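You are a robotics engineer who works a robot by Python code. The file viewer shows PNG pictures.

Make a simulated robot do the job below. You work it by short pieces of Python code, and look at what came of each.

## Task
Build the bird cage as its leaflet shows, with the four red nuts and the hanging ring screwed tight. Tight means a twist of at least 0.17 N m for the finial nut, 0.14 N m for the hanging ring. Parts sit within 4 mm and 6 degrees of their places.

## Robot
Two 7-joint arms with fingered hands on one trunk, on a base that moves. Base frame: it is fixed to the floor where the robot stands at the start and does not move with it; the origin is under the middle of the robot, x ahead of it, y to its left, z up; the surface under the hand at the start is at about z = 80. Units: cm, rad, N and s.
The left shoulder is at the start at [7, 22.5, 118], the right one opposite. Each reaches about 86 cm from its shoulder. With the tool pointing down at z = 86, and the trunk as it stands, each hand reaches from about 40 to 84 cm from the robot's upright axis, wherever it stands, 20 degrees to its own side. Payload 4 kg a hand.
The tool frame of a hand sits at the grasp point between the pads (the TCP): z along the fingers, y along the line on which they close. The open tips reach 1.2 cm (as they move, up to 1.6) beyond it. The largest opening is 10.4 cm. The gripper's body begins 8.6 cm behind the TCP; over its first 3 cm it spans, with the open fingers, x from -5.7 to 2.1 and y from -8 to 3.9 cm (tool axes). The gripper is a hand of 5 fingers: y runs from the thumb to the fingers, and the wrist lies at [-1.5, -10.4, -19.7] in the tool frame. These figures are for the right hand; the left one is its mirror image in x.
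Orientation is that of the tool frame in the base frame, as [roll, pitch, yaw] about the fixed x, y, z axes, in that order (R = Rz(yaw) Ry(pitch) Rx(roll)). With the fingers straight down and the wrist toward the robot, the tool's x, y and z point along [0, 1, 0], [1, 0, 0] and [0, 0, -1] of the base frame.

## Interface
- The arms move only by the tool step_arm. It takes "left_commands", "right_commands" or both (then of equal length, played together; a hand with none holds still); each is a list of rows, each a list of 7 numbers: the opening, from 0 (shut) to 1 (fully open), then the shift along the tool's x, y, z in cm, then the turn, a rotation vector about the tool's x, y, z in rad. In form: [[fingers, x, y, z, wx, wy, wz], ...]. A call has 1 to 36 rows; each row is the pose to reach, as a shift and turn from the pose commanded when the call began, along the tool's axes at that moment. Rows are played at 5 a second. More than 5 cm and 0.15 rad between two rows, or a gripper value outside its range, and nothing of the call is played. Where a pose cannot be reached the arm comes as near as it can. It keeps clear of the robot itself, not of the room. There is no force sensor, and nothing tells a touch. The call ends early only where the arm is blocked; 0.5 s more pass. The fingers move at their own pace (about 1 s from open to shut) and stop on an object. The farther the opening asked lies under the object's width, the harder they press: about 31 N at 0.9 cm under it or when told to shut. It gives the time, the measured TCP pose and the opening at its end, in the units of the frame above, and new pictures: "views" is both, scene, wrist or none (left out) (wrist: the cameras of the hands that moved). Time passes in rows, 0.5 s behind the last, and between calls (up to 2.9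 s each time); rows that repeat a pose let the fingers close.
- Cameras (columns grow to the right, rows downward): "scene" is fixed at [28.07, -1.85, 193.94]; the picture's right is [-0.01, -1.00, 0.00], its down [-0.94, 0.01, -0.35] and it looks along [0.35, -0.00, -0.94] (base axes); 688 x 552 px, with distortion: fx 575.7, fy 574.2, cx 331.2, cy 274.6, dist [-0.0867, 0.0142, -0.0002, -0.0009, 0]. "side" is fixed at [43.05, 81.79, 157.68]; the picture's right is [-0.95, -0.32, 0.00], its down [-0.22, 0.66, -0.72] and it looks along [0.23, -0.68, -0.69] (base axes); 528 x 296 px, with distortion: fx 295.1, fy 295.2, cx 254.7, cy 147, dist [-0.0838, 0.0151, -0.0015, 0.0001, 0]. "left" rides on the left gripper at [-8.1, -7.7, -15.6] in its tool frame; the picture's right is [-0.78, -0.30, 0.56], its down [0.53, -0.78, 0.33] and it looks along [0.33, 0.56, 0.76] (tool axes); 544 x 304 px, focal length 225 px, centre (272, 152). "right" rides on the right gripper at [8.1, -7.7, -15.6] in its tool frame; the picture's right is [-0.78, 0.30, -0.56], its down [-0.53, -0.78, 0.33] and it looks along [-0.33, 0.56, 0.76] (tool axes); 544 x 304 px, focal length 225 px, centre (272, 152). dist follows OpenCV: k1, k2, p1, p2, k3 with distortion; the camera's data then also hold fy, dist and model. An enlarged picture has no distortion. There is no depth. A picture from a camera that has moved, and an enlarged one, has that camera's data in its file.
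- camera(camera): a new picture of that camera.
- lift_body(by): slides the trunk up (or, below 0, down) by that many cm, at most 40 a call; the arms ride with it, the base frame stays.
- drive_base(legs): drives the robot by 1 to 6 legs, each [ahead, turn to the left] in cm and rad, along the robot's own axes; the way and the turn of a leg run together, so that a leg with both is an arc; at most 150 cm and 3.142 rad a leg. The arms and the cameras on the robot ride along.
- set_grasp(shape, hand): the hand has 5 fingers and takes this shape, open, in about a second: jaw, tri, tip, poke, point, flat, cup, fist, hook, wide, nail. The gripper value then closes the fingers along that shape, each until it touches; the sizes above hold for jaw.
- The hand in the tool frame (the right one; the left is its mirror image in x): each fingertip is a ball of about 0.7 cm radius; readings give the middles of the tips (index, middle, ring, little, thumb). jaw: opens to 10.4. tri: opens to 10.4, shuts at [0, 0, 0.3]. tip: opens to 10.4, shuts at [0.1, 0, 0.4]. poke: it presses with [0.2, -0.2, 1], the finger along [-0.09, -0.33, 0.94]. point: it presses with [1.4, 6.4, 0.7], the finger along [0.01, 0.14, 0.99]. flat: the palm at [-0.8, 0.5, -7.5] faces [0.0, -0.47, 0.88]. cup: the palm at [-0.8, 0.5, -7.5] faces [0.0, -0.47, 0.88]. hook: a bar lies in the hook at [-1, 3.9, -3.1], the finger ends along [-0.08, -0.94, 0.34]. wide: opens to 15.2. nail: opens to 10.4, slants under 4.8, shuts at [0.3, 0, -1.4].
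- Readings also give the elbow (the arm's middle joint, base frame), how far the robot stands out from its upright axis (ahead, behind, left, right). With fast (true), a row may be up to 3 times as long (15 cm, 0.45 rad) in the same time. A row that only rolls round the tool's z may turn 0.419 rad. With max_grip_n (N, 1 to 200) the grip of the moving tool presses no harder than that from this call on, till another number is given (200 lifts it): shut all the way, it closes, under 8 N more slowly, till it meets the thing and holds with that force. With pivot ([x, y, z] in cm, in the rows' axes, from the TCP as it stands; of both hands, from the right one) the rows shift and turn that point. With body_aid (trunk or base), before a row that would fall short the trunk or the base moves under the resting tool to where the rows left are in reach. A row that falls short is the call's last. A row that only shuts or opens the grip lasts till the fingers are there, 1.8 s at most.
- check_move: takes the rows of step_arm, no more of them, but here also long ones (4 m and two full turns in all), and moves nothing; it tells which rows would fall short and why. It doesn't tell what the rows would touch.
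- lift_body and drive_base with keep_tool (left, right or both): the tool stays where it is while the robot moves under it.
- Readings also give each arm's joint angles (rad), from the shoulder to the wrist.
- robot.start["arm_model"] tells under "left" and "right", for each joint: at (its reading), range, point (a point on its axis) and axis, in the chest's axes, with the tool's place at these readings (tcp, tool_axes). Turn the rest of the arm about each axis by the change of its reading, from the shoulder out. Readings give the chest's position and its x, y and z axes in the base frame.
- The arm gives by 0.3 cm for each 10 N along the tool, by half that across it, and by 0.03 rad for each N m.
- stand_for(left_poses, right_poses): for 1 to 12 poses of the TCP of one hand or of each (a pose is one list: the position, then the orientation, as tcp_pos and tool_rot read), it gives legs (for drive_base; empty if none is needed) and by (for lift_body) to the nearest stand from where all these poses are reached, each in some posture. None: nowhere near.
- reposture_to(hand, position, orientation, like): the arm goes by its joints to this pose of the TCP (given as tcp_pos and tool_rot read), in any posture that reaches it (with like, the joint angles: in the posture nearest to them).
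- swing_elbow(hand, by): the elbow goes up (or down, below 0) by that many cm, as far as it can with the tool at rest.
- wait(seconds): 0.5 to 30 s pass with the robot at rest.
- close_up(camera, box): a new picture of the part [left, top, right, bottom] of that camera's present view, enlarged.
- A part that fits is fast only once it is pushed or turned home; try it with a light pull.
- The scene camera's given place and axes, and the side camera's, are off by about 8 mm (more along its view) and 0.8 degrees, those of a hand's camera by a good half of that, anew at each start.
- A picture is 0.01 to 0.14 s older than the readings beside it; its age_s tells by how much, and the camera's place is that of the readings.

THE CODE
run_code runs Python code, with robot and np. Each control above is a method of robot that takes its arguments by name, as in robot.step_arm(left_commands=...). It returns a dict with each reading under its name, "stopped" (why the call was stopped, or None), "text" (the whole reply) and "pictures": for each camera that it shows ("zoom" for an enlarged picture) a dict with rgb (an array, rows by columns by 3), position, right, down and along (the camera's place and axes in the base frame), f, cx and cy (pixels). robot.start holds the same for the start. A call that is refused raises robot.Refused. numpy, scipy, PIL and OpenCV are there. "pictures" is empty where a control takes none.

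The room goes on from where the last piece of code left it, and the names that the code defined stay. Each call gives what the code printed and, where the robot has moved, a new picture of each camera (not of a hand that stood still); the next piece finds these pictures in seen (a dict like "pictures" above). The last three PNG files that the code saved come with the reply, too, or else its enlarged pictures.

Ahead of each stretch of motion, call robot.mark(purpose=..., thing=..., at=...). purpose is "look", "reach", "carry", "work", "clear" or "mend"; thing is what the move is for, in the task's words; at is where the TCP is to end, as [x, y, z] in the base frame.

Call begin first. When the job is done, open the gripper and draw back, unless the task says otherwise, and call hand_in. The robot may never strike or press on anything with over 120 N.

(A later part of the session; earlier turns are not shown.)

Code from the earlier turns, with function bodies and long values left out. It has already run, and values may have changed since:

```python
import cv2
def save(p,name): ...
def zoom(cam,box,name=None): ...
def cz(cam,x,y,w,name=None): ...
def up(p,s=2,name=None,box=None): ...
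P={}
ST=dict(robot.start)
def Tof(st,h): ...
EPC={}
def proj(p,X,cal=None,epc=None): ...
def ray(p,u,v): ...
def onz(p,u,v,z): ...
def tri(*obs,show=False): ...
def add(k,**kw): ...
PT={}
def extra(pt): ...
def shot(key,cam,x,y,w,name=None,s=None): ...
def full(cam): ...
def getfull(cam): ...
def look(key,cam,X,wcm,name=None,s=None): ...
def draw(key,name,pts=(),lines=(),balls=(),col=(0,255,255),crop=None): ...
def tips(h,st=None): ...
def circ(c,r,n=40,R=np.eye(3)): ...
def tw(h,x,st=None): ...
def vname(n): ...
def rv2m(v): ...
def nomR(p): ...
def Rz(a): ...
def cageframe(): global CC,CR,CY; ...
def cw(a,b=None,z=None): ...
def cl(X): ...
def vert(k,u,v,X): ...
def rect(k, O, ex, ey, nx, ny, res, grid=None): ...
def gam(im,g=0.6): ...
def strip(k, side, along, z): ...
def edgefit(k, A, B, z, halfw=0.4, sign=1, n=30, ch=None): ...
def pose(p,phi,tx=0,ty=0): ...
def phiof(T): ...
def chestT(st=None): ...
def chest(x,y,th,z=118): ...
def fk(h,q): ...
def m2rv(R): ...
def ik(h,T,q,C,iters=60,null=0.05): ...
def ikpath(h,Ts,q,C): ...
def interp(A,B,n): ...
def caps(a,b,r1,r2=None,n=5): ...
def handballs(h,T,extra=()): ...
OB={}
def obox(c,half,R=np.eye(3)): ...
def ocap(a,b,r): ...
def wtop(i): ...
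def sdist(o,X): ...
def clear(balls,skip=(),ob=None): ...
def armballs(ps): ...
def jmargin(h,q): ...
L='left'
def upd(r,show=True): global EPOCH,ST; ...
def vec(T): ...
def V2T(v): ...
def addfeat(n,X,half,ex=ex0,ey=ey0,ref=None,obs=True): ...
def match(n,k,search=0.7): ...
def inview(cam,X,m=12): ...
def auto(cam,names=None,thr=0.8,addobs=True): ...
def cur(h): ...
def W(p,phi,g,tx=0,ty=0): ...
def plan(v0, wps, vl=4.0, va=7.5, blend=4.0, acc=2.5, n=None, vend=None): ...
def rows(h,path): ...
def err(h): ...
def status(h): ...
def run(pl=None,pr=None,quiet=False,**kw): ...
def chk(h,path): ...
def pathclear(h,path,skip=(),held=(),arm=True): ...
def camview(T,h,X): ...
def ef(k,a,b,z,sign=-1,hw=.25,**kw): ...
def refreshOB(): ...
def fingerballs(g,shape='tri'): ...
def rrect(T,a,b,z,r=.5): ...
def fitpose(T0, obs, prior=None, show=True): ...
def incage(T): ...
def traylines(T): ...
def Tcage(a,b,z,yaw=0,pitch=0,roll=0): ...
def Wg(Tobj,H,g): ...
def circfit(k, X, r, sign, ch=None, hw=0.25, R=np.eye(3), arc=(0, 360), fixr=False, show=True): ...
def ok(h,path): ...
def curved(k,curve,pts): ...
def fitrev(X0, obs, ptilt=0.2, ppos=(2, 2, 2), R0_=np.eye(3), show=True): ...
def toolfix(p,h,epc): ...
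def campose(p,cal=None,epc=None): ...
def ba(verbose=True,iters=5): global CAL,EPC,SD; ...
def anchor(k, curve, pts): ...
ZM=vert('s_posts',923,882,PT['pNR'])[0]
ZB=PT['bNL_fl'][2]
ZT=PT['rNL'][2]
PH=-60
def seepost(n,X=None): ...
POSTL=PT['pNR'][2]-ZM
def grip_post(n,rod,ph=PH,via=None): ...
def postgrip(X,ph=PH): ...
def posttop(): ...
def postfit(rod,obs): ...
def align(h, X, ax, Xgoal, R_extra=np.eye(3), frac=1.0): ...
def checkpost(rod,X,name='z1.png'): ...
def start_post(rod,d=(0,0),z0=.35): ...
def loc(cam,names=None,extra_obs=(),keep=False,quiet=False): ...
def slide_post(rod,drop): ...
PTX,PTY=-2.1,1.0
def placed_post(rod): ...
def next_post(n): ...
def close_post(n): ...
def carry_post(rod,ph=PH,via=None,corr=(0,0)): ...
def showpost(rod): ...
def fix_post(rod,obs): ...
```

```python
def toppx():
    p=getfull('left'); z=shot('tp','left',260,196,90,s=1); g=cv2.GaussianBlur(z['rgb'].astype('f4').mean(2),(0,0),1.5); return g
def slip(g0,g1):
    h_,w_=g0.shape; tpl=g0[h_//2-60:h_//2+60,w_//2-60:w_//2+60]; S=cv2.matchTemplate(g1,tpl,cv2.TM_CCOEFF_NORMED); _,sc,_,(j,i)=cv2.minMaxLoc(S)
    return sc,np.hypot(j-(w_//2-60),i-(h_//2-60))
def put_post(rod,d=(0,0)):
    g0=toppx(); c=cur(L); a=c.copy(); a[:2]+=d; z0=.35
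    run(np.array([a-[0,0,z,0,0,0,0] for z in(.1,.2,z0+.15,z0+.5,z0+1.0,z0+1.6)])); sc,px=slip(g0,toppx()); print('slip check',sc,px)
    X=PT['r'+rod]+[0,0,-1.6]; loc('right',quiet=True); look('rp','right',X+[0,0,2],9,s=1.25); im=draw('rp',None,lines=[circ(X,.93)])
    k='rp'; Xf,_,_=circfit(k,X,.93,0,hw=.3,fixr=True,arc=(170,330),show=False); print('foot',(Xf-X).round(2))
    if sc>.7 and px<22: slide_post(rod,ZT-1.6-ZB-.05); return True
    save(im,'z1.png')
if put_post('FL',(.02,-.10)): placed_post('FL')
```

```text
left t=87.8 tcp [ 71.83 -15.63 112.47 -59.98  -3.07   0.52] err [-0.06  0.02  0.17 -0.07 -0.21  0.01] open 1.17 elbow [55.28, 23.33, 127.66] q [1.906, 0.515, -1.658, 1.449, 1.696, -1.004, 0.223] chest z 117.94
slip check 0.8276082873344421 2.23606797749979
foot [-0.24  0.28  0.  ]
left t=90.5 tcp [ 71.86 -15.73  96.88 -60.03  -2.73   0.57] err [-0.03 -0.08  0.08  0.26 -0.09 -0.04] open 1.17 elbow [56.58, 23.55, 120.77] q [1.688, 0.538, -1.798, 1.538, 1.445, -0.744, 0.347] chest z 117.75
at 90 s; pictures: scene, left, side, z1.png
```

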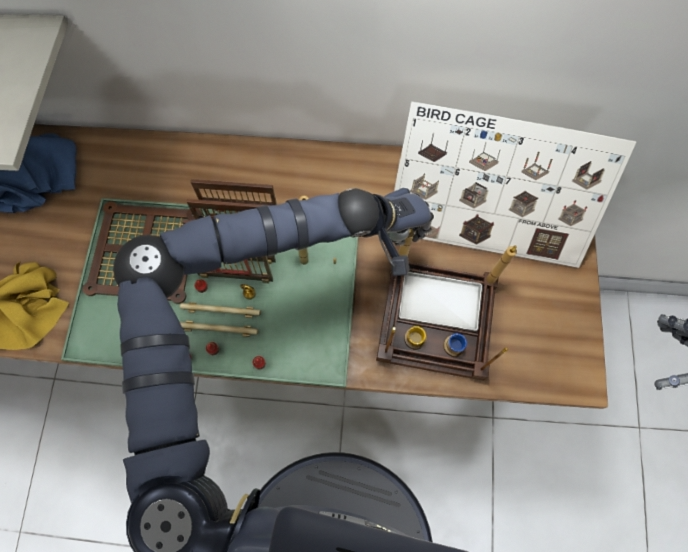

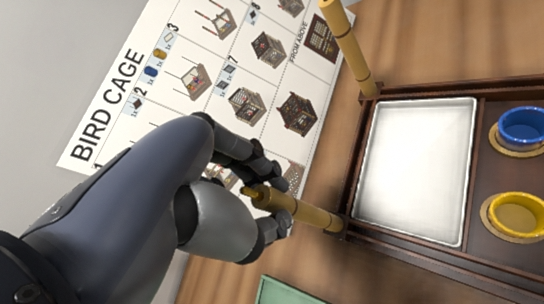

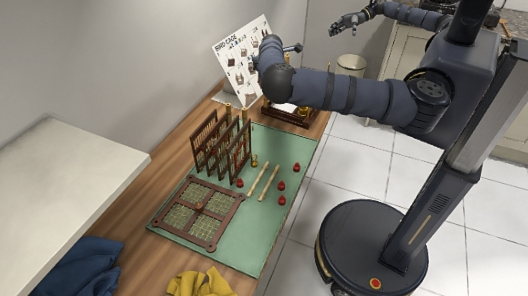

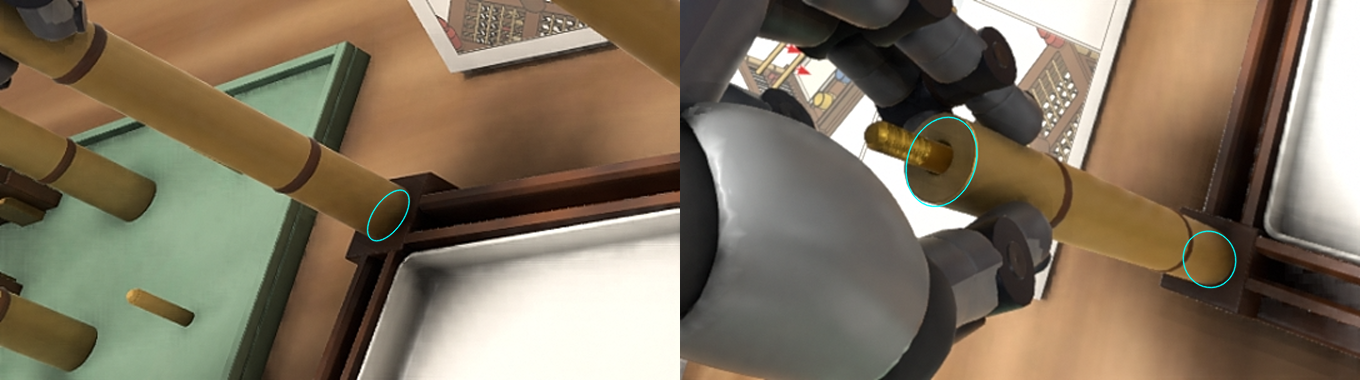

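```python
PTX,PTY=-2.8,.6
FOOT=np.array([-.12,-.62,13.3])
def carry_post(rod,ph=PH,via=None):
    c=cur(L); g=c[6]; dz=c[2]-ZM; X=PT['r'+rod]; tx,ty=-3.1,.6; tp=X+[0,0,.8]-pose([0,0,0],ph,tx,ty)[:3,:3]@FOOT
    held=caps([0,.2,-1.2],FOOT-[0,0,.5],.95,n=12)
    mid=c[:3]+(via if via is not None else np.array([0,-4,22.5]))
    pL=plan(c,[W(c[:3]+[0,0,6.5],PH,g,PTX,PTY),W(mid,PH,g,tx,ty),W(tp+[0,0,2.2],ph,g,tx,ty),W(tp,ph,g,tx,ty)],blend=[3,4,1.5],vl=3.4,acc=3)
    pathclear(L,pL[:-3],skip=['table'],held=held)
    if ok(L,pL):
        robot.mark(purpose='carry',thing='post',at=list(map(float,[tp[0],tp[1],ZB+dz]))); run(np.vstack([pL,pL[-1:]])); print(ST['left_fingertips'])
        return True
next_post('NL')
```

```text
rows 8 hand (2.0, 'postNL', 32, 7) arm (15.5, 'w1', 0, 7) held (99,)
left t=94.1 tcp [ 73.44   4.68  98.2  -60.03  -2.73   0.57] err [-0.19  0.01 -0.08  0.05  0.06 -0.03] open 4.03 elbow [49.29, 39.08, 120.24] q [1.709, 1.065, -1.763, 1.723, 1.702, -0.799, -0.133] chest z 117.76
left [-0.07 -0.15  0.  ] r 0.36; scene [-0.   -0.01  0.  ] r 0.37; side [-0.28 -0.09  0.  ] r 0.59;
at 94 s; pictures: scene, left, side, z1.png
```

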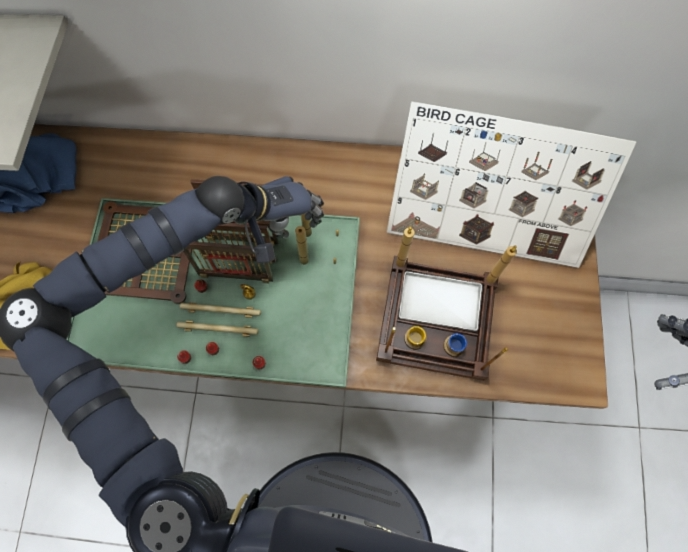

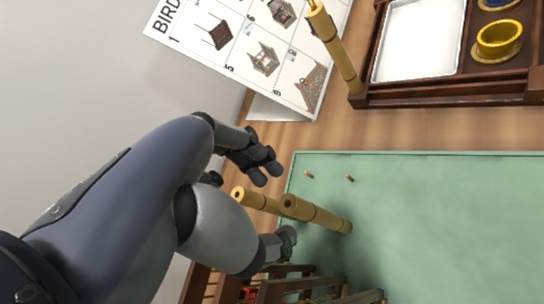

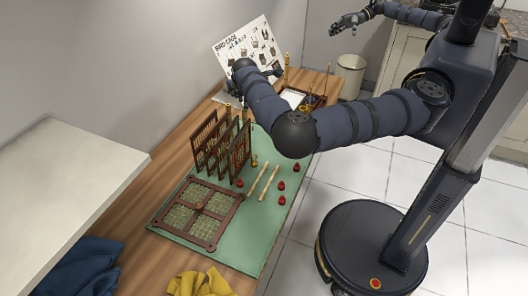

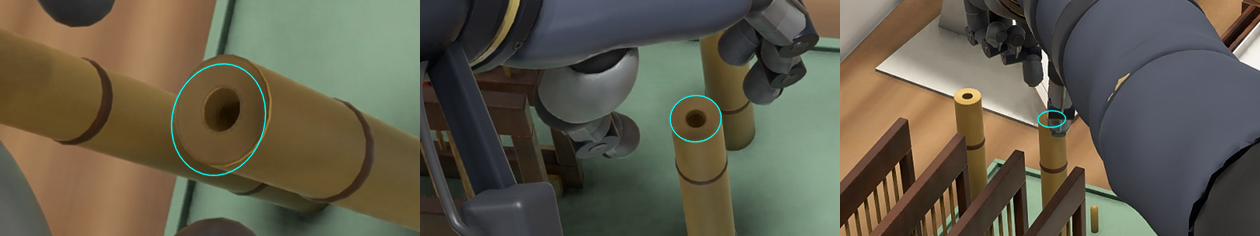

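```python
def showpost(rod):
    loc('left',keep=True); loc('right'); X=PT['r'+rod]; ims=[]
    for cam in('left','right'):
        look(cam[0]+'p',cam,X+[0,0,1],7,s=2.0); ims.append(draw(cam[0]+'p',None,lines=[circ(X,.21),circ(X+[0,0,.8],.93)]))
    save(ims[0],'z1.png'); save(ims[1],'z2.png')
    look('sp','scene',X+[0,0,1],7,s=1.2); draw('sp','z3.png',lines=[circ(X,.21),circ(X+[0,0,.8],.93)])
loc('left',keep=True)
if close_post('NL') and carry_post('NR',via=np.array([-3,-4,22.5])): showpost('NR')
```

```text
loc left 3 marks rms 0.5 [-0.01 -0.07  0.09] [-0.    0.12  0.09]
left t=97.1 tcp [ 73.56   4.84  94.27 -60.03  -2.73   0.57] err [-0.07  0.17 -0.01  0.05  0.06 -0.03] open 1.14 elbow [49.49, 38.98, 118.28] q [1.627, 1.058, -1.777, 1.71, 1.658, -0.719, -0.141] chest z 117.75
[[-0.94, 1.28, 0.43], [0.77, 1.0, 0.49], [2.52, -0.76, -6.04], [3.57, -0.78, -6.51], [-0.14, -1.49, 0.4]]
rows 19 hand (2.9, 'w2', 31, 0) arm (12.3, 'w1', 0, 0) held (3.2, 'rodNR', 11, 18)
left t=102.0 tcp [ 49.4  -30.33 114.53 -60.03  -3.07   0.34] err [-0.01 -0.07 -0.1  -0.1   0.24 -0.03] open 1.14 elbow [51.68, 10.53, 135.23] q [2.117, 0.099, -1.648, 1.689, 1.539, -1.047, 0.976] chest z 117.95
[[-0.94, 1.28, 0.43], [0.91, 0.9, 0.37], [2.48, -0.34, -6.55], [3.63, -0.63, -7.06], [-0.14, -1.49, 0.4]]
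loc left no marks
loc right 10 marks rms 0.2 [-0.05  0.05 -0.01] [-0.   -0.03 -0.01]
at 102 s; pictures: scene, left, side, z1.png, z2.png, z3.png
```

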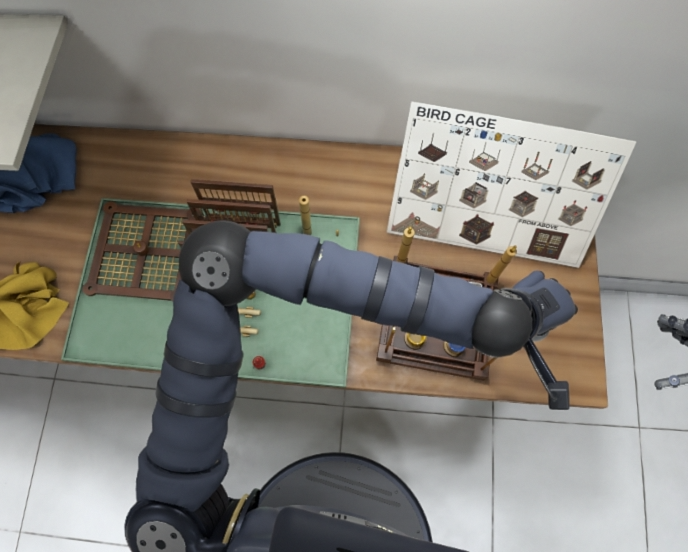

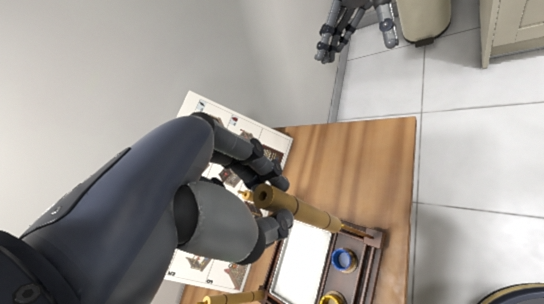

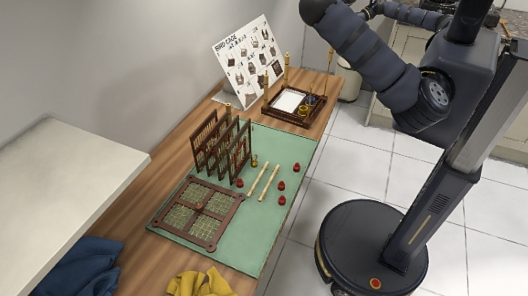

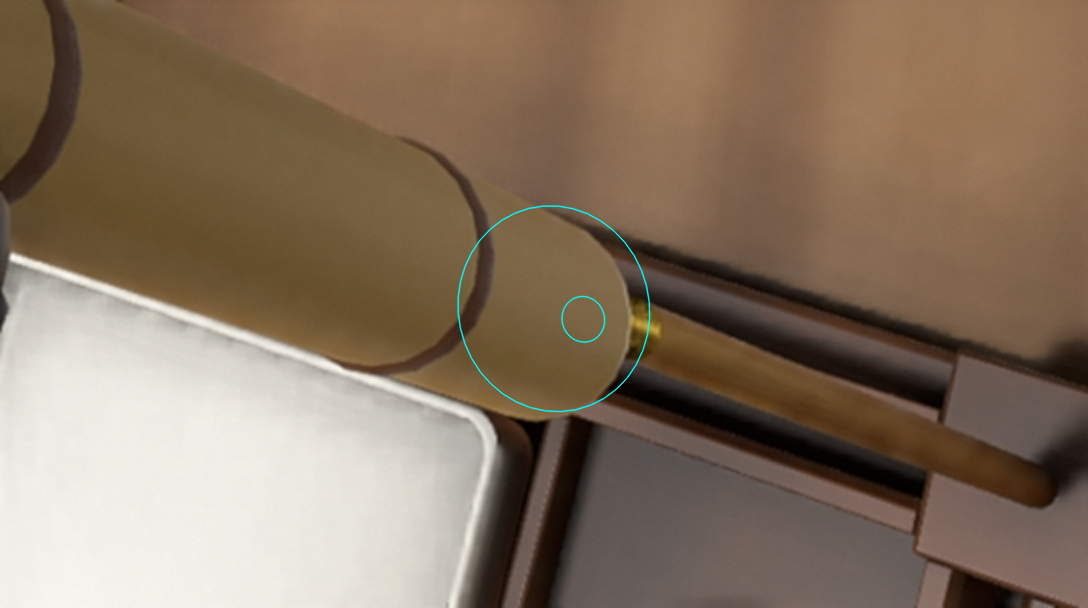

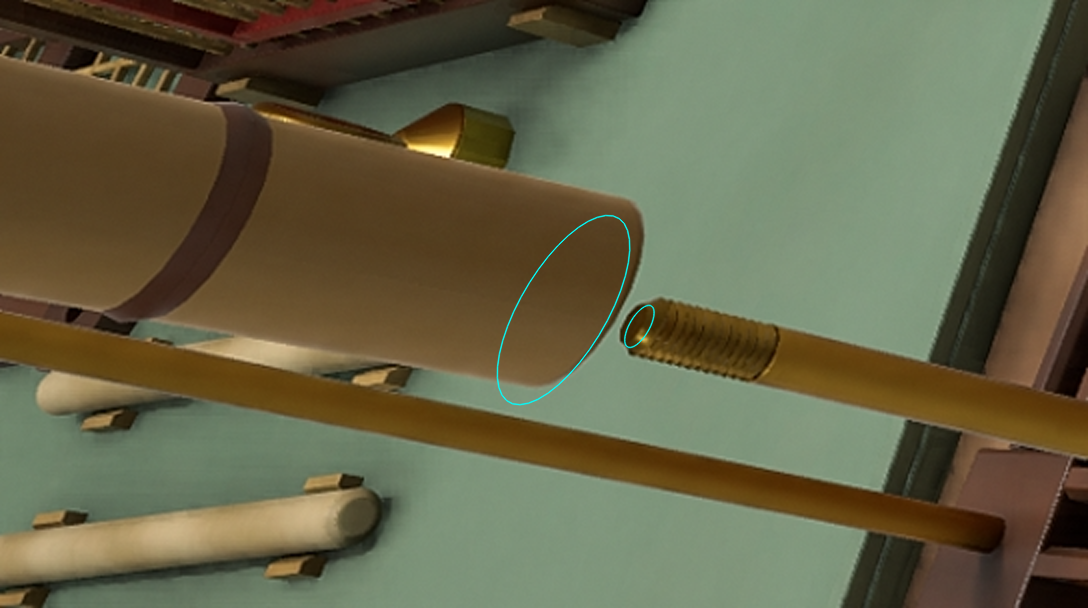

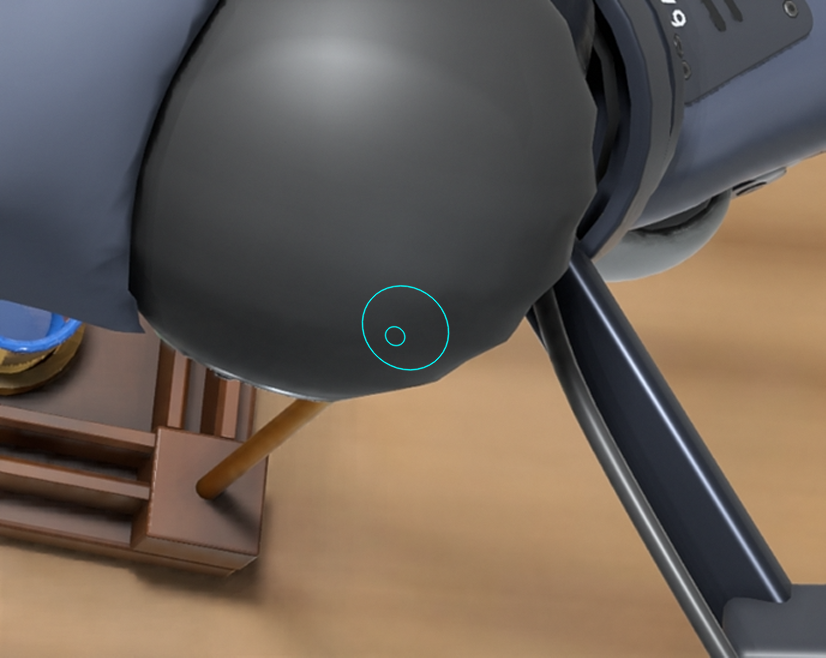

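```python
print(proj('lp',PT['bNR_fr']),proj('lp',PT['bNR_fl']))
loc('left',extra_obs=[('lp',PT['bNR_fr'],(958,350)),('lp',PT['bNR_fl'],(914,550))])
fix_post('NR',dict(lp=[(560,218),(595,241),(620,275),(631,315),(625,360),(603,397),(565,417),(535,421)],rp=[(630,200),(643,220),(641,260),(622,305),(595,348),(562,378),(535,387)]))
```

```text
[957.892 358.153] [910.749 558.086]
loc left 2 marks rms 1.0 [ 0.09 -0.02 -0.02] [0.01 0.04 0.  ]
fit rms px 0.9 at [ 49.728 -30.164 101.14 ] axis [-0.033 -0.007  0.999] sd [0.007 0.007 0.008 0.001 0.001]
foot - rod [0.252 0.174 0.623] tilt deg [-1.87 -0.41]
in hand [ 0.287 -0.697 13.374] [-0.026  0.043 -0.999]
left t=103.0 tcp [ 49.61 -30.39 114.42 -59.98  -2.67  -1.15] err [ 0.01 -0.05  0.06 -0.09 -0.14  0.02] open 1.1 elbow [51.67, 10.81, 134.99] q [2.114, 0.106, -1.658, 1.679, 1.564, -1.023, 0.963] chest z 117.95
loc left 1 marks rms 0.0 [ 0.02 -0.02  0.02] [0.   0.01 0.01]
loc right 10 marks rms 0.2 [-0.05  0.05 -0.01] [-0.   -0.03 -0.  ]
at 103 s; pictures: scene, side, z1.png
```

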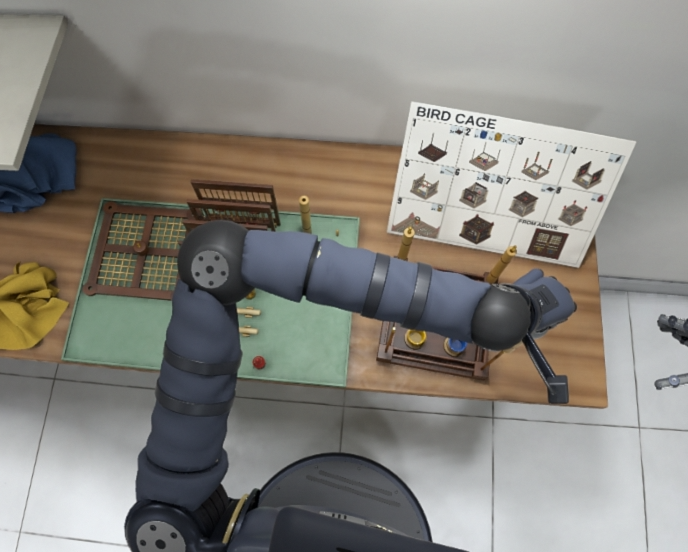

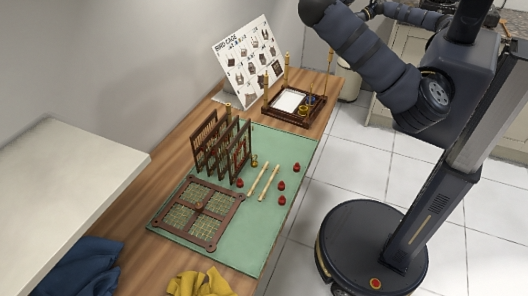

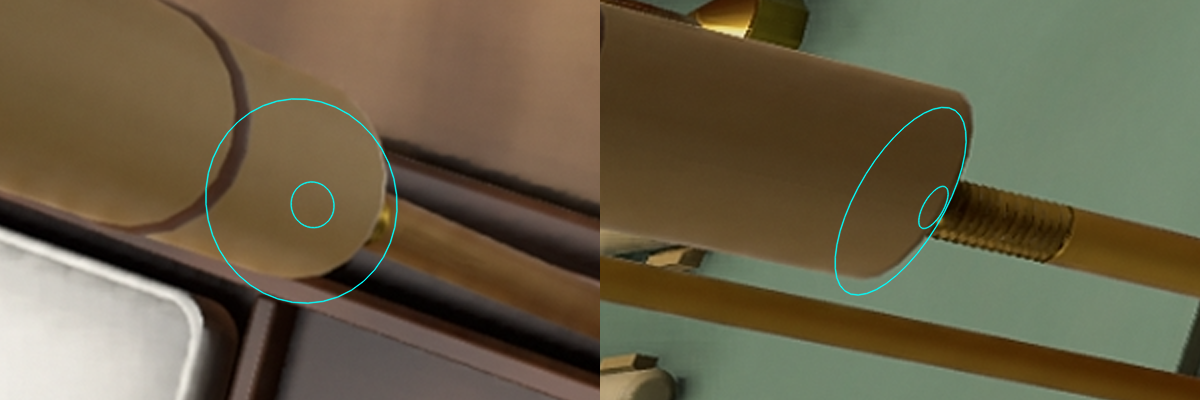

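```python
cl_=lambda pts:[(u+244,v+104) for u,v in pts]; cr_=lambda pts:[(u-600+244,v+104) for u,v in pts]
Xc,Rc=postfit('NR',dict(lp=cl_([(368,122),(385,165),(384,210),(362,248),(325,273),(295,277)]),rp=cr_([(960,92),(972,110),(970,150),(950,198),(922,240),(890,270),(865,277)])))
T=Tof(ST,L); print('in hand',T[:3,:3].T@(Xc-T[:3,3]),T[:3,:3].T@Rc[:,2])
def viewfoot(X,rod):
    ims=[]
    for cam in('left','right'):
        look(cam[0]+'p',cam,X,7,s=2.0); ims.append(draw(cam[0]+'p',None,lines=[circ(PT['r'+rod],.21),circ(X,.93)],crop=(244,104,844,504)))
    return np.hstack(ims)
upd(robot.wait(seconds=0.7)); loc('left'); loc('right'); save(viewfoot(PT['rNR']+[0,0,.35],'NR'),'z1.png')
```

```text
fit rms px 1.1 at [ 49.578 -30.54  100.953] axis [-0.016  0.007  1.   ] sd [0.008 0.009 0.009 0.001 0.001]
foot - rod [ 0.102 -0.201  0.436] tilt deg [-0.93  0.42]
in hand [ 0.167 -0.514 13.457] [-0.03   0.032 -0.999]
loc left 1 marks rms 0.0 [ 0.02 -0.01  0.02] [0.   0.01 0.01]
loc right 10 marks rms 0.2 [-0.04  0.05 -0.  ] [-0.01 -0.04 -0.01]
at 104 s; pictures: scene, side, z1.png
```

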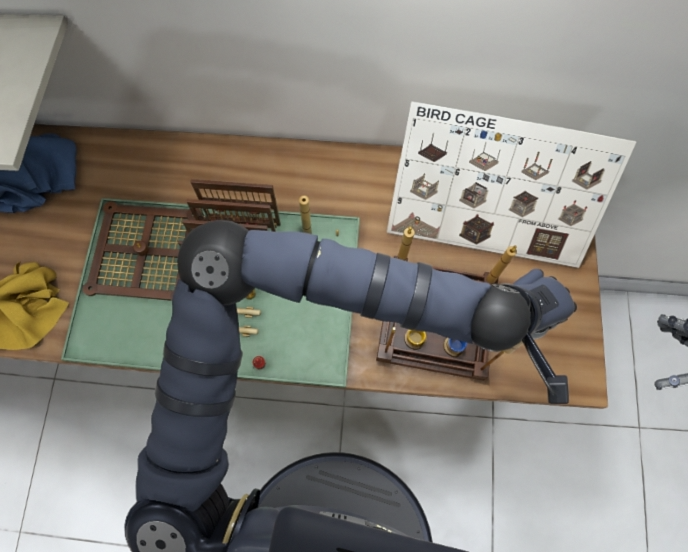

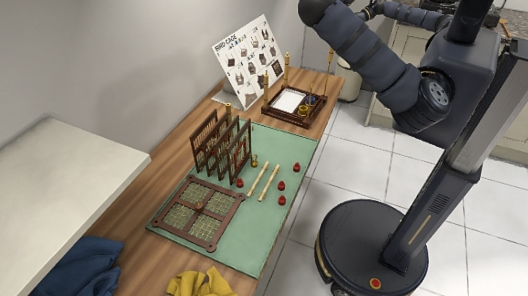

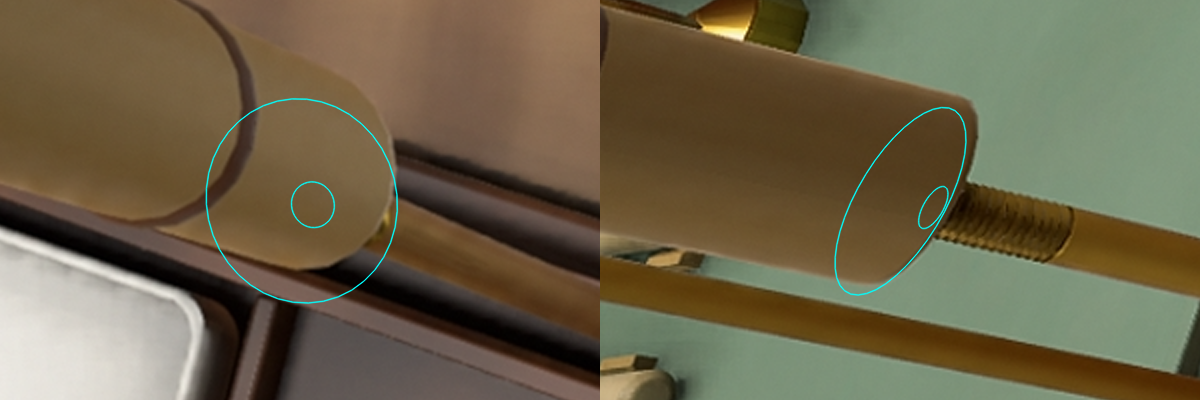

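```python
def rodline(k,rod,z0=86,z1=99):
    # points of the rod's middle line in picture k, from its two edges
    X=PT['r'+rod]; R,t=campose(P[k]); d=X-t; n=np.cross(d,[0,0,1.]); n/=np.linalg.norm(n); res=.005
    im=rect(k,np.array([X[0],X[1],z1])-n*.7,n,[0,0,-1.],280,int((z1-z0)/.05),res) if False else None
    zs=np.linspace(z0,z1,40); o=np.arange(-.7,.7,res); G=np.array([X[0],X[1],0])+o[None,:,None]*n+zs[:,None,None]*np.array([0,0,1.])
    uv=(proj(k,G)/P[k]['s']-.5).astype('f4'); I=cv2.remap(P[k]['rgb'].astype('f4'),uv[...,0],uv[...,1],cv2.INTER_LINEAR,borderMode=cv2.BORDER_REPLICATE)
    c=(I[...,0]+I[...,1]-2*I[...,2])/(I.sum(2)+30); g=np.gradient(cv2.GaussianBlur(np.median(c,0)[None],(15,1),3)[0]); w=int(.575/res)
    sc=g[:-w]-g[w:]; j=sc.argmax(); off=o[j]+w*res/2
    return off,n
def anchor_rod(k,rod,**kw):
    off,n=rodline(k,rod,**kw); key=(P[k]['cam'],P[k]['ep']); e=EPC.get(key,np.zeros(6)).copy(); e[3:]-=n*off; EPC[key]=e; print('rod anchor',k,round(off,3))
anchor_rod('lp','NR',z0=90,z1=97); anchor_rod('rp','NR',z0=95.5,z1=99)
Xc,Rc=postfit('NR',dict(lp=cl_([(350,80),(378,112),(395,160),(390,210),(365,245),(330,267),(300,269)]),rp=cr_([(965,96),(977,115),(976,155),(957,202),(930,245),(898,276),(872,283)])))
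d=(PT['rNR']-Xc)[:2]; print(d)
c=cur(L); c[:2]+=d; run(np.array([c,c,c])); loc('right'); im=viewfoot(PT['rNR']+[0,0,.35],'NR'); anchor_rod('lp','NR',z0=90,z1=97); save(viewfoot(PT['rNR']+[0,0,.35],'NR'),'z1.png')
```

```text
rod anchor lp 0.06
rod anchor rp 0.015
fit rms px 1.0 at [ 49.514 -30.581 100.89 ] axis [0.    0.017 1.   ] sd [0.008 0.008 0.009 0.001 0.001]
foot - rod [ 0.038 -0.242  0.373] tilt deg [0.02 0.97]
[-0.038  0.242]
left t=104.4 tcp [ 49.41 -30.11 114.37 -59.98  -2.67  -1.03] err [-0.15 -0.01  0.01 -0.03 -0.24  0.02] open 1.07 elbow [51.75, 11.13, 134.99] q [2.115, 0.113, -1.658, 1.693, 1.562, -1.023, 0.97] chest z 117.95
loc right 10 marks rms 0.2 [-0.06  0.04 -0.  ] [-0.01 -0.03 -0.  ]
rod anchor lp -0.01
at 104 s; pictures: scene, side, z1.png
```

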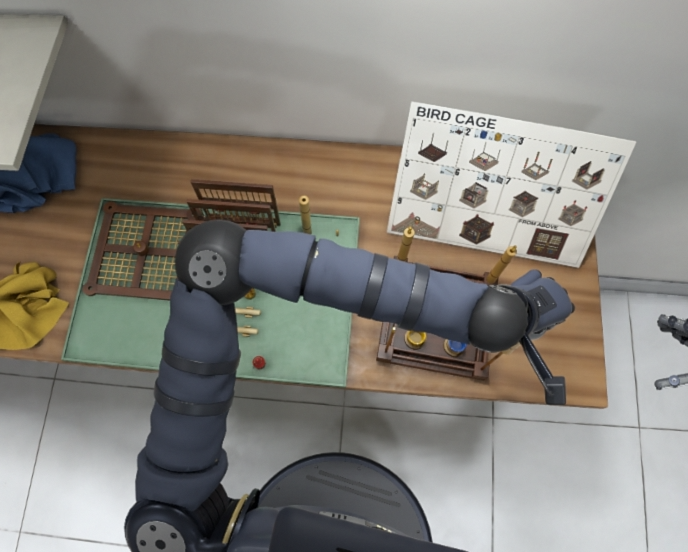

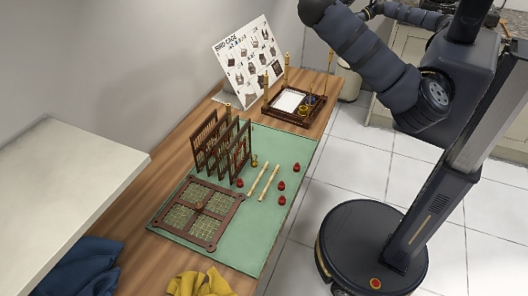

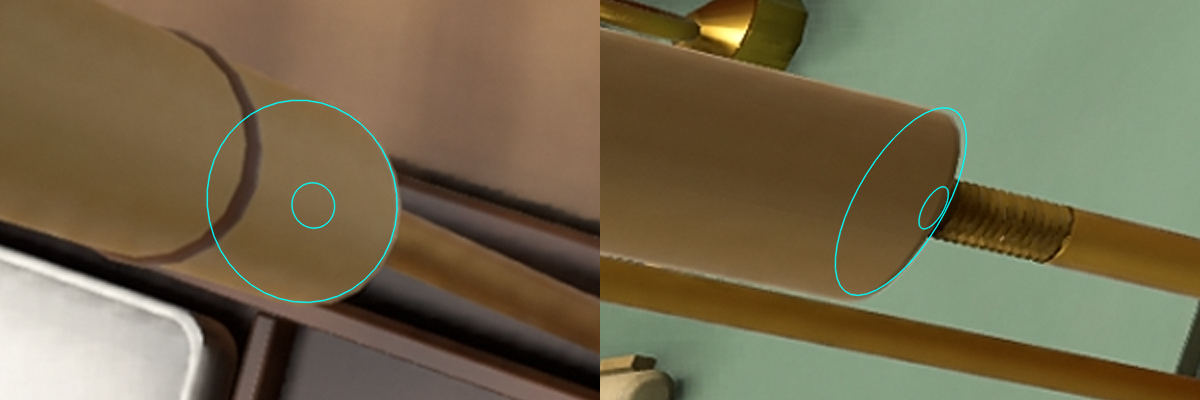

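```python
def slide_post(rod,drop):
    c=cur(L); v=c-[0,0,drop,0,0,0,0]; v[:2]=PT['r'+rod][:2]-Rz(np.radians(c[3]))[:2,0]*.05
    pL=plan(c,[(c+v)/2*[0,0,1,1,1,1,1]+np.r_[v[:2],0,0,0,0,0],v],vl=2.0,acc=3); run(pL)
    X=PT['r'+rod]*[1,1,0]+[0,0,ZB]; loc('right',quiet=True)
    look('rp','right',X+[0,0,2],12,s=1.25); look('lp','left',X+[0,0,12],16,s=1.25)
    save(np.hstack([draw(k,None,lines=[circ(X,.93),circ(X+[0,0,POSTL],.93)]) for k in('rp','lp')]),'z1.png')
if put_post('NR',(.02,0)): placed_post('NR')
```

```text
left t=106.1 tcp [ 49.63 -30.04 112.5  -59.98  -2.67  -1.03] err [ 0.05  0.06  0.09 -0.03 -0.24  0.02] open 1.07 elbow [52.16, 10.87, 134.39] q [2.089, 0.113, -1.682, 1.719, 1.513, -1.0, 1.007] chest z 117.95
slip check 0.7649877071380615 0.0
foot [0.06 0.16 0.  ]
left t=108.6 tcp [ 49.43 -30.27  96.81 -59.98  -2.78  -1.03] err [-0.02  0.03 -0.1  -0.13 -0.3   0.03] open 0.99 elbow [54.82, 8.19, 127.05] q [1.862, 0.051, -1.911, 1.803, 1.077, -0.857, 1.311] chest z 118.05
at 109 s; pictures: scene, left, side, z1.png
```

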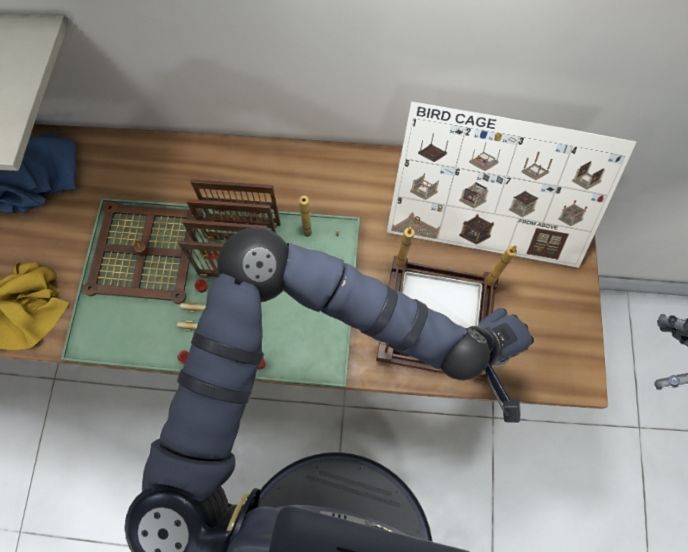

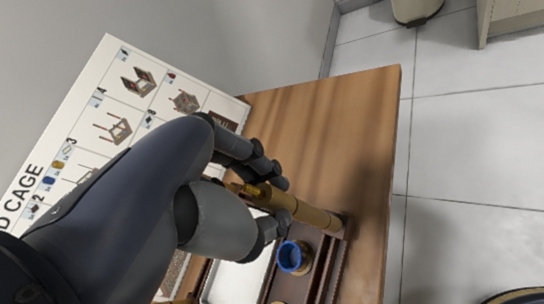

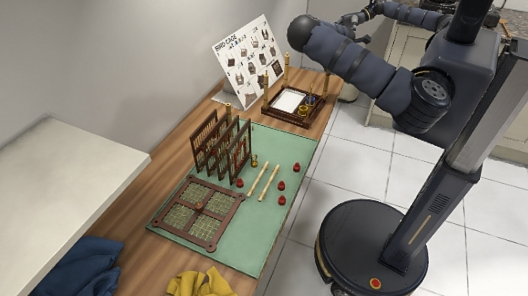

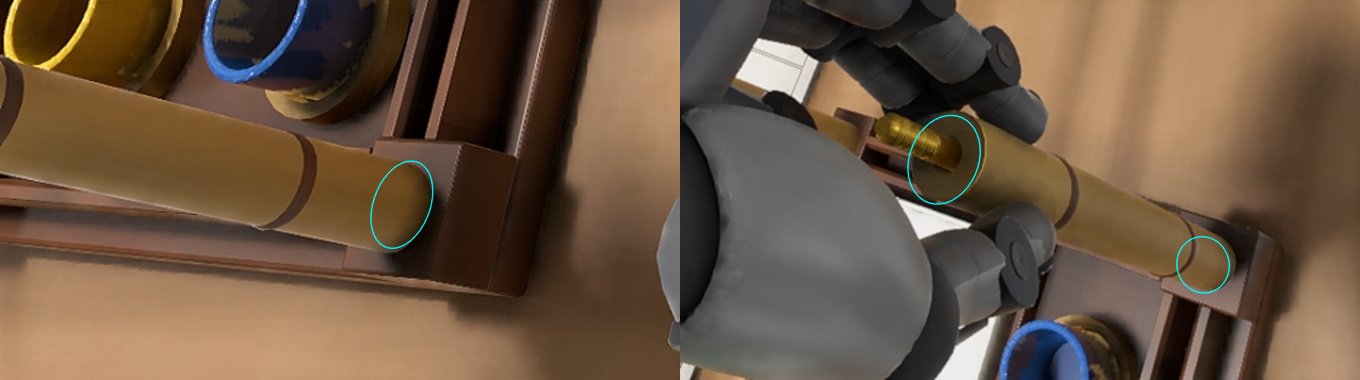

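```python
next_post('FL'); loc('left',keep=True)
```

```text
rows 14 hand (2.0, 'postFL', 32, 13) arm (14.9, 'w1', 2, 13) held (99,)
left t=113.5 tcp [ 80.     4.02  98.28 -60.09  -2.9    0.57] err [-0.08 -0.01 -0.   -0.1  -0.03 -0.09] open 3.98 elbow [52.34, 35.14, 120.53] q [1.7, 0.913, -1.789, 1.415, 1.888, -0.799, -0.361] chest z 118.08
left [ 0.03 -0.1   0.  ] r 0.36; scene [-0.01 -0.01  0.  ] r 0.37; side [ 0.19 -0.1   0.  ] r 0.49; 
loc left 3 marks rms 0.3 [0.03 0.02 0.01] [-0.    0.07 -0.01]
at 113 s; pictures: scene, left, side, z1.png
```

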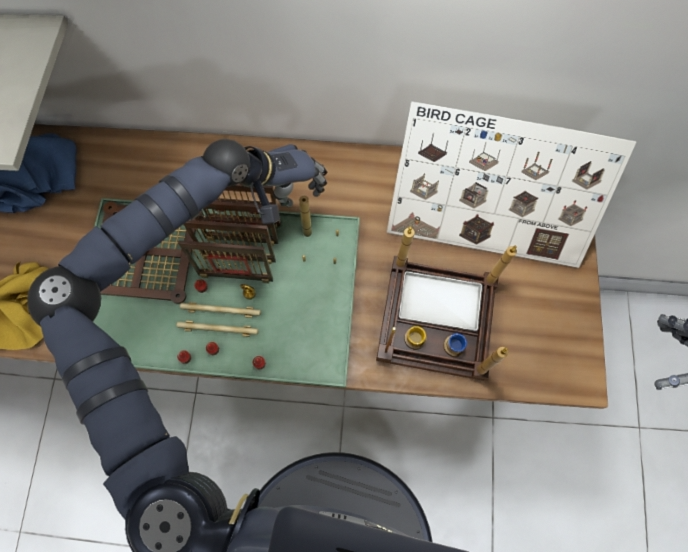

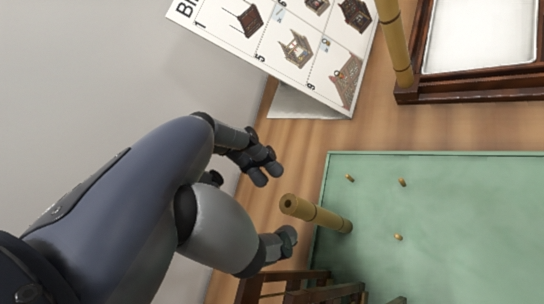

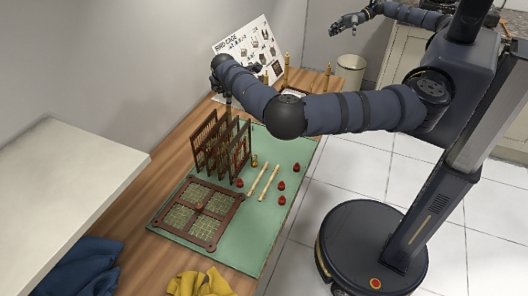

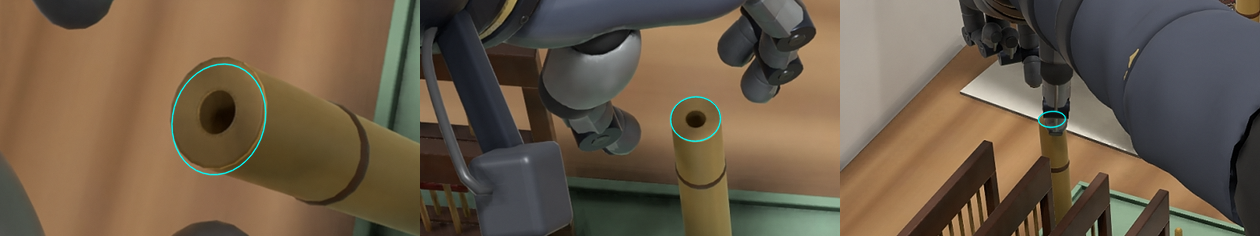

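```python
FOOT=np.array([0,-.6,13.35])
if close_post('FL') and carry_post('NL',via=np.array([-6,-3.5,22.5])):
    upd(robot.wait(seconds=0.6)); showpost('NL')
```

```text
left t=116.5 tcp [ 80.06   4.18  94.26 -60.09  -2.9    0.46] err [-0.02  0.15 -0.02 -0.16  0.07 -0.09] open 1.13 elbow [52.82, 34.52, 119.18] q [1.655, 0.901, -1.84, 1.4, 1.906, -0.714, -0.398] chest z 117.81
[[-0.91, 0.92, 0.42], [0.9, 0.94, 0.44], [2.45, -0.66, -6.02], [3.62, -0.85, -6.61], [-0.1, -1.43, 0.35]]
rows 15 hand (2.7, 'w3', 31, 0) arm (12.4, 'w2', 0, 0) held (3.2, 'rodNL', 11, 14)
left t=120.6 tcp [ 53.09 -11.7  114.69 -60.09  -2.9    0.46] err [-0.01 -0.01  0.01  0.1   0.22 -0.09] open 1.0 elbow [49.95, 30.04, 134.23] q [2.248, 0.681, -1.77, 2.129, 1.658, -0.977, 0.789] chest z 118.06
[[-0.91, 0.92, 0.42], [0.9, 0.94, 0.44], [2.59, -0.52, -6.52], [3.69, -0.5, -7.08], [-0.01, -1.35, 0.3]]
loc left 4 marks rms 0.2 [0.   0.   0.01] [-0.01  0.02  0.01]
loc right 10 marks rms 0.4 [-0.04  0.06 -0.  ] [-0.01 -0.05  0.  ]
at 121 s; pictures: scene, left, side, z1.png, z2.png, z3.png
```

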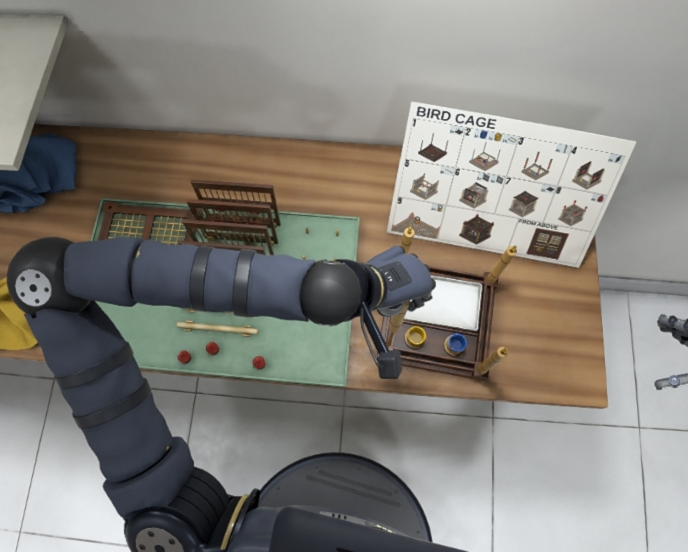

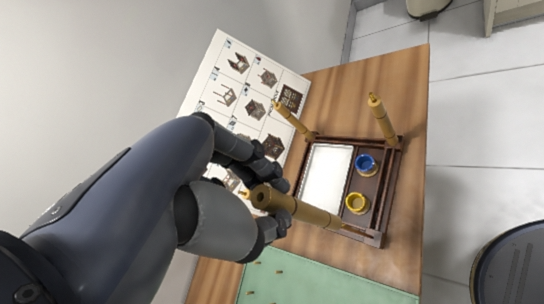

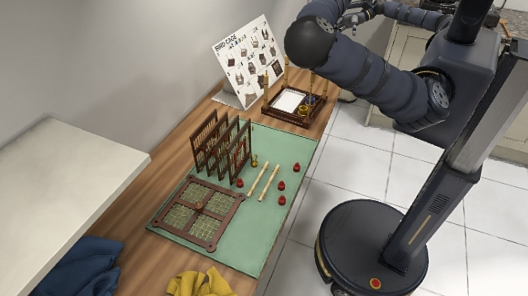

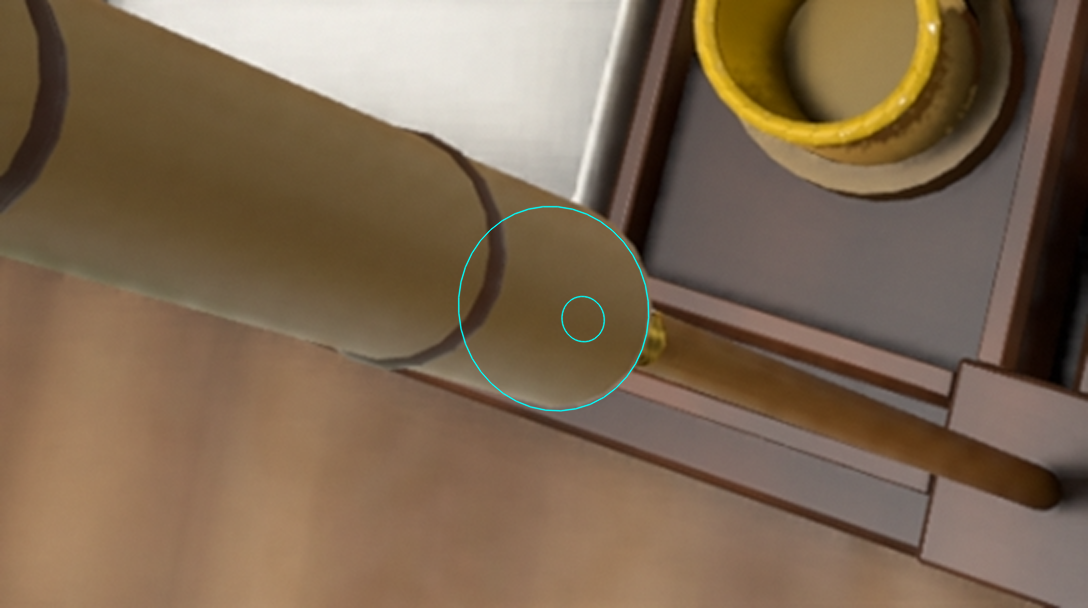

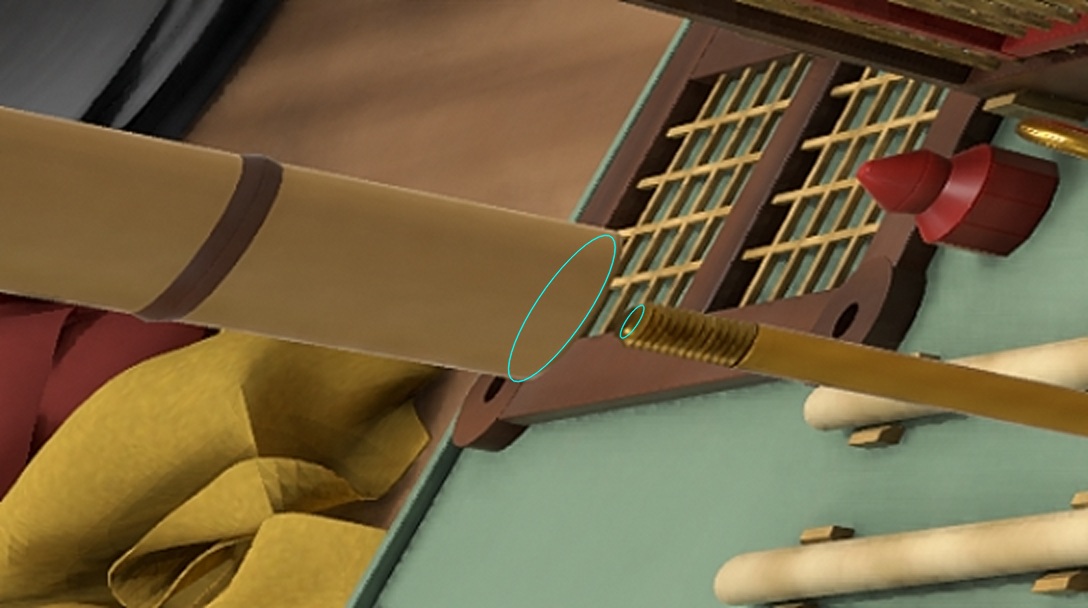

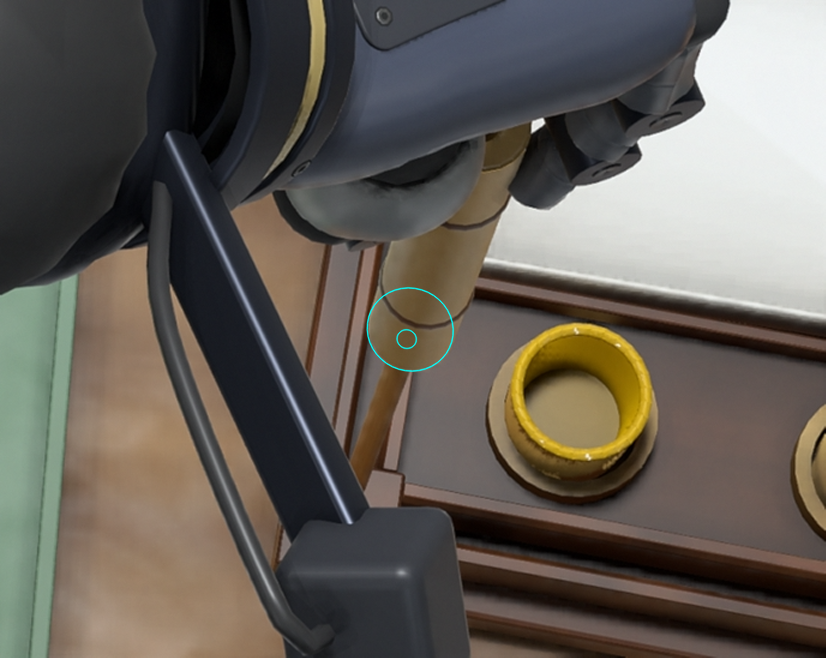

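```python
def put_post(rod,d=(0,0),z0=.35):
    g0=toppx(); c=cur(L); a=c.copy(); a[:2]+=d
    run(np.array([a-[0,0,z,0,0,0,0] for z in(z0/2,z0-.15,z0+.15,z0+.5,z0+1.0,z0+1.6)])); sc,px=slip(g0,toppx()); print('slip check',sc,px)
    X=PT['r'+rod]+[0,0,-1.6]; loc('right',quiet=True); look('rp','right',X+[0,0,2],9,s=1.25); im=draw('rp',None,lines=[circ(X,.93)])
    if sc>.6 and px<22: slide_post(rod,ZT-1.6-ZB-.05); return True
    save(im,'z1.png')
if put_post('NL',(-.03,.03),.75): placed_post('NL')
ba(); cageframe(); cy=np.degrees(CY); refreshOB()
```

```text
left t=122.8 tcp [ 52.82 -11.63 112.51 -60.15  -3.13   0.57] err [-0.25  0.03  0.18 -0.04  0.01 -0.15] open 1.08 elbow [50.52, 29.75, 134.27] q [2.232, 0.684, -1.813, 2.168, 1.59, -0.935, 0.834] chest z 118.05
slip check 0.989128589630127 4.47213595499958
left t=125.5 tcp [ 53.22 -11.73  96.69 -60.21  -2.9    0.46] err [-0.03 -0.04 -0.14  0.1   0.22 -0.2 ] open 1.1 elbow [54.9, 27.74, 126.11] q [1.904, 0.646, -2.004, 2.262, 0.958, -0.831, 1.162] chest z 118.02
rms 0.8 worst [('s1_a', 'bFR_nl', [2.4, -0.1]), ('s_br', 'bNR_nl', [0.3, -2.3]), ('d0_R', 'R_o_ipip', [1.0, 2.1]), ('s_bf', 'bFL_nr', [-2.0, -1.0])]
scene [ 0.105 -0.441 -0.035] [-0.225  0.041 -0.111]  sd [0.049 0.047 0.059] [0.086 0.094 0.148]
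side [-0.103 -0.386  0.396] [ 0.1    0.161 -1.058]  sd [0.051 0.06  0.056] [0.111 0.116 0.157]
left [ 0.159 -0.211 -0.335] [-0.064 -0.404  1.018]  sd [0.078 0.071 0.071] [0.074 0.06  0.079]
right [0.245 0.048 0.442] [ 0.019 -0.026 -0.267]  sd [0.079 0.078 0.079] [0.084 0.074 0.089]
epoch rms 0.036 0.037
cage [ 60.673 -22.934   0.   ] -11.516851528170827 18.984353576338833 18.981043211270222 ztip 100.5182121590621 zblock 83.3633107142221
at 125 s; pictures: scene, left, side, z1.png
```

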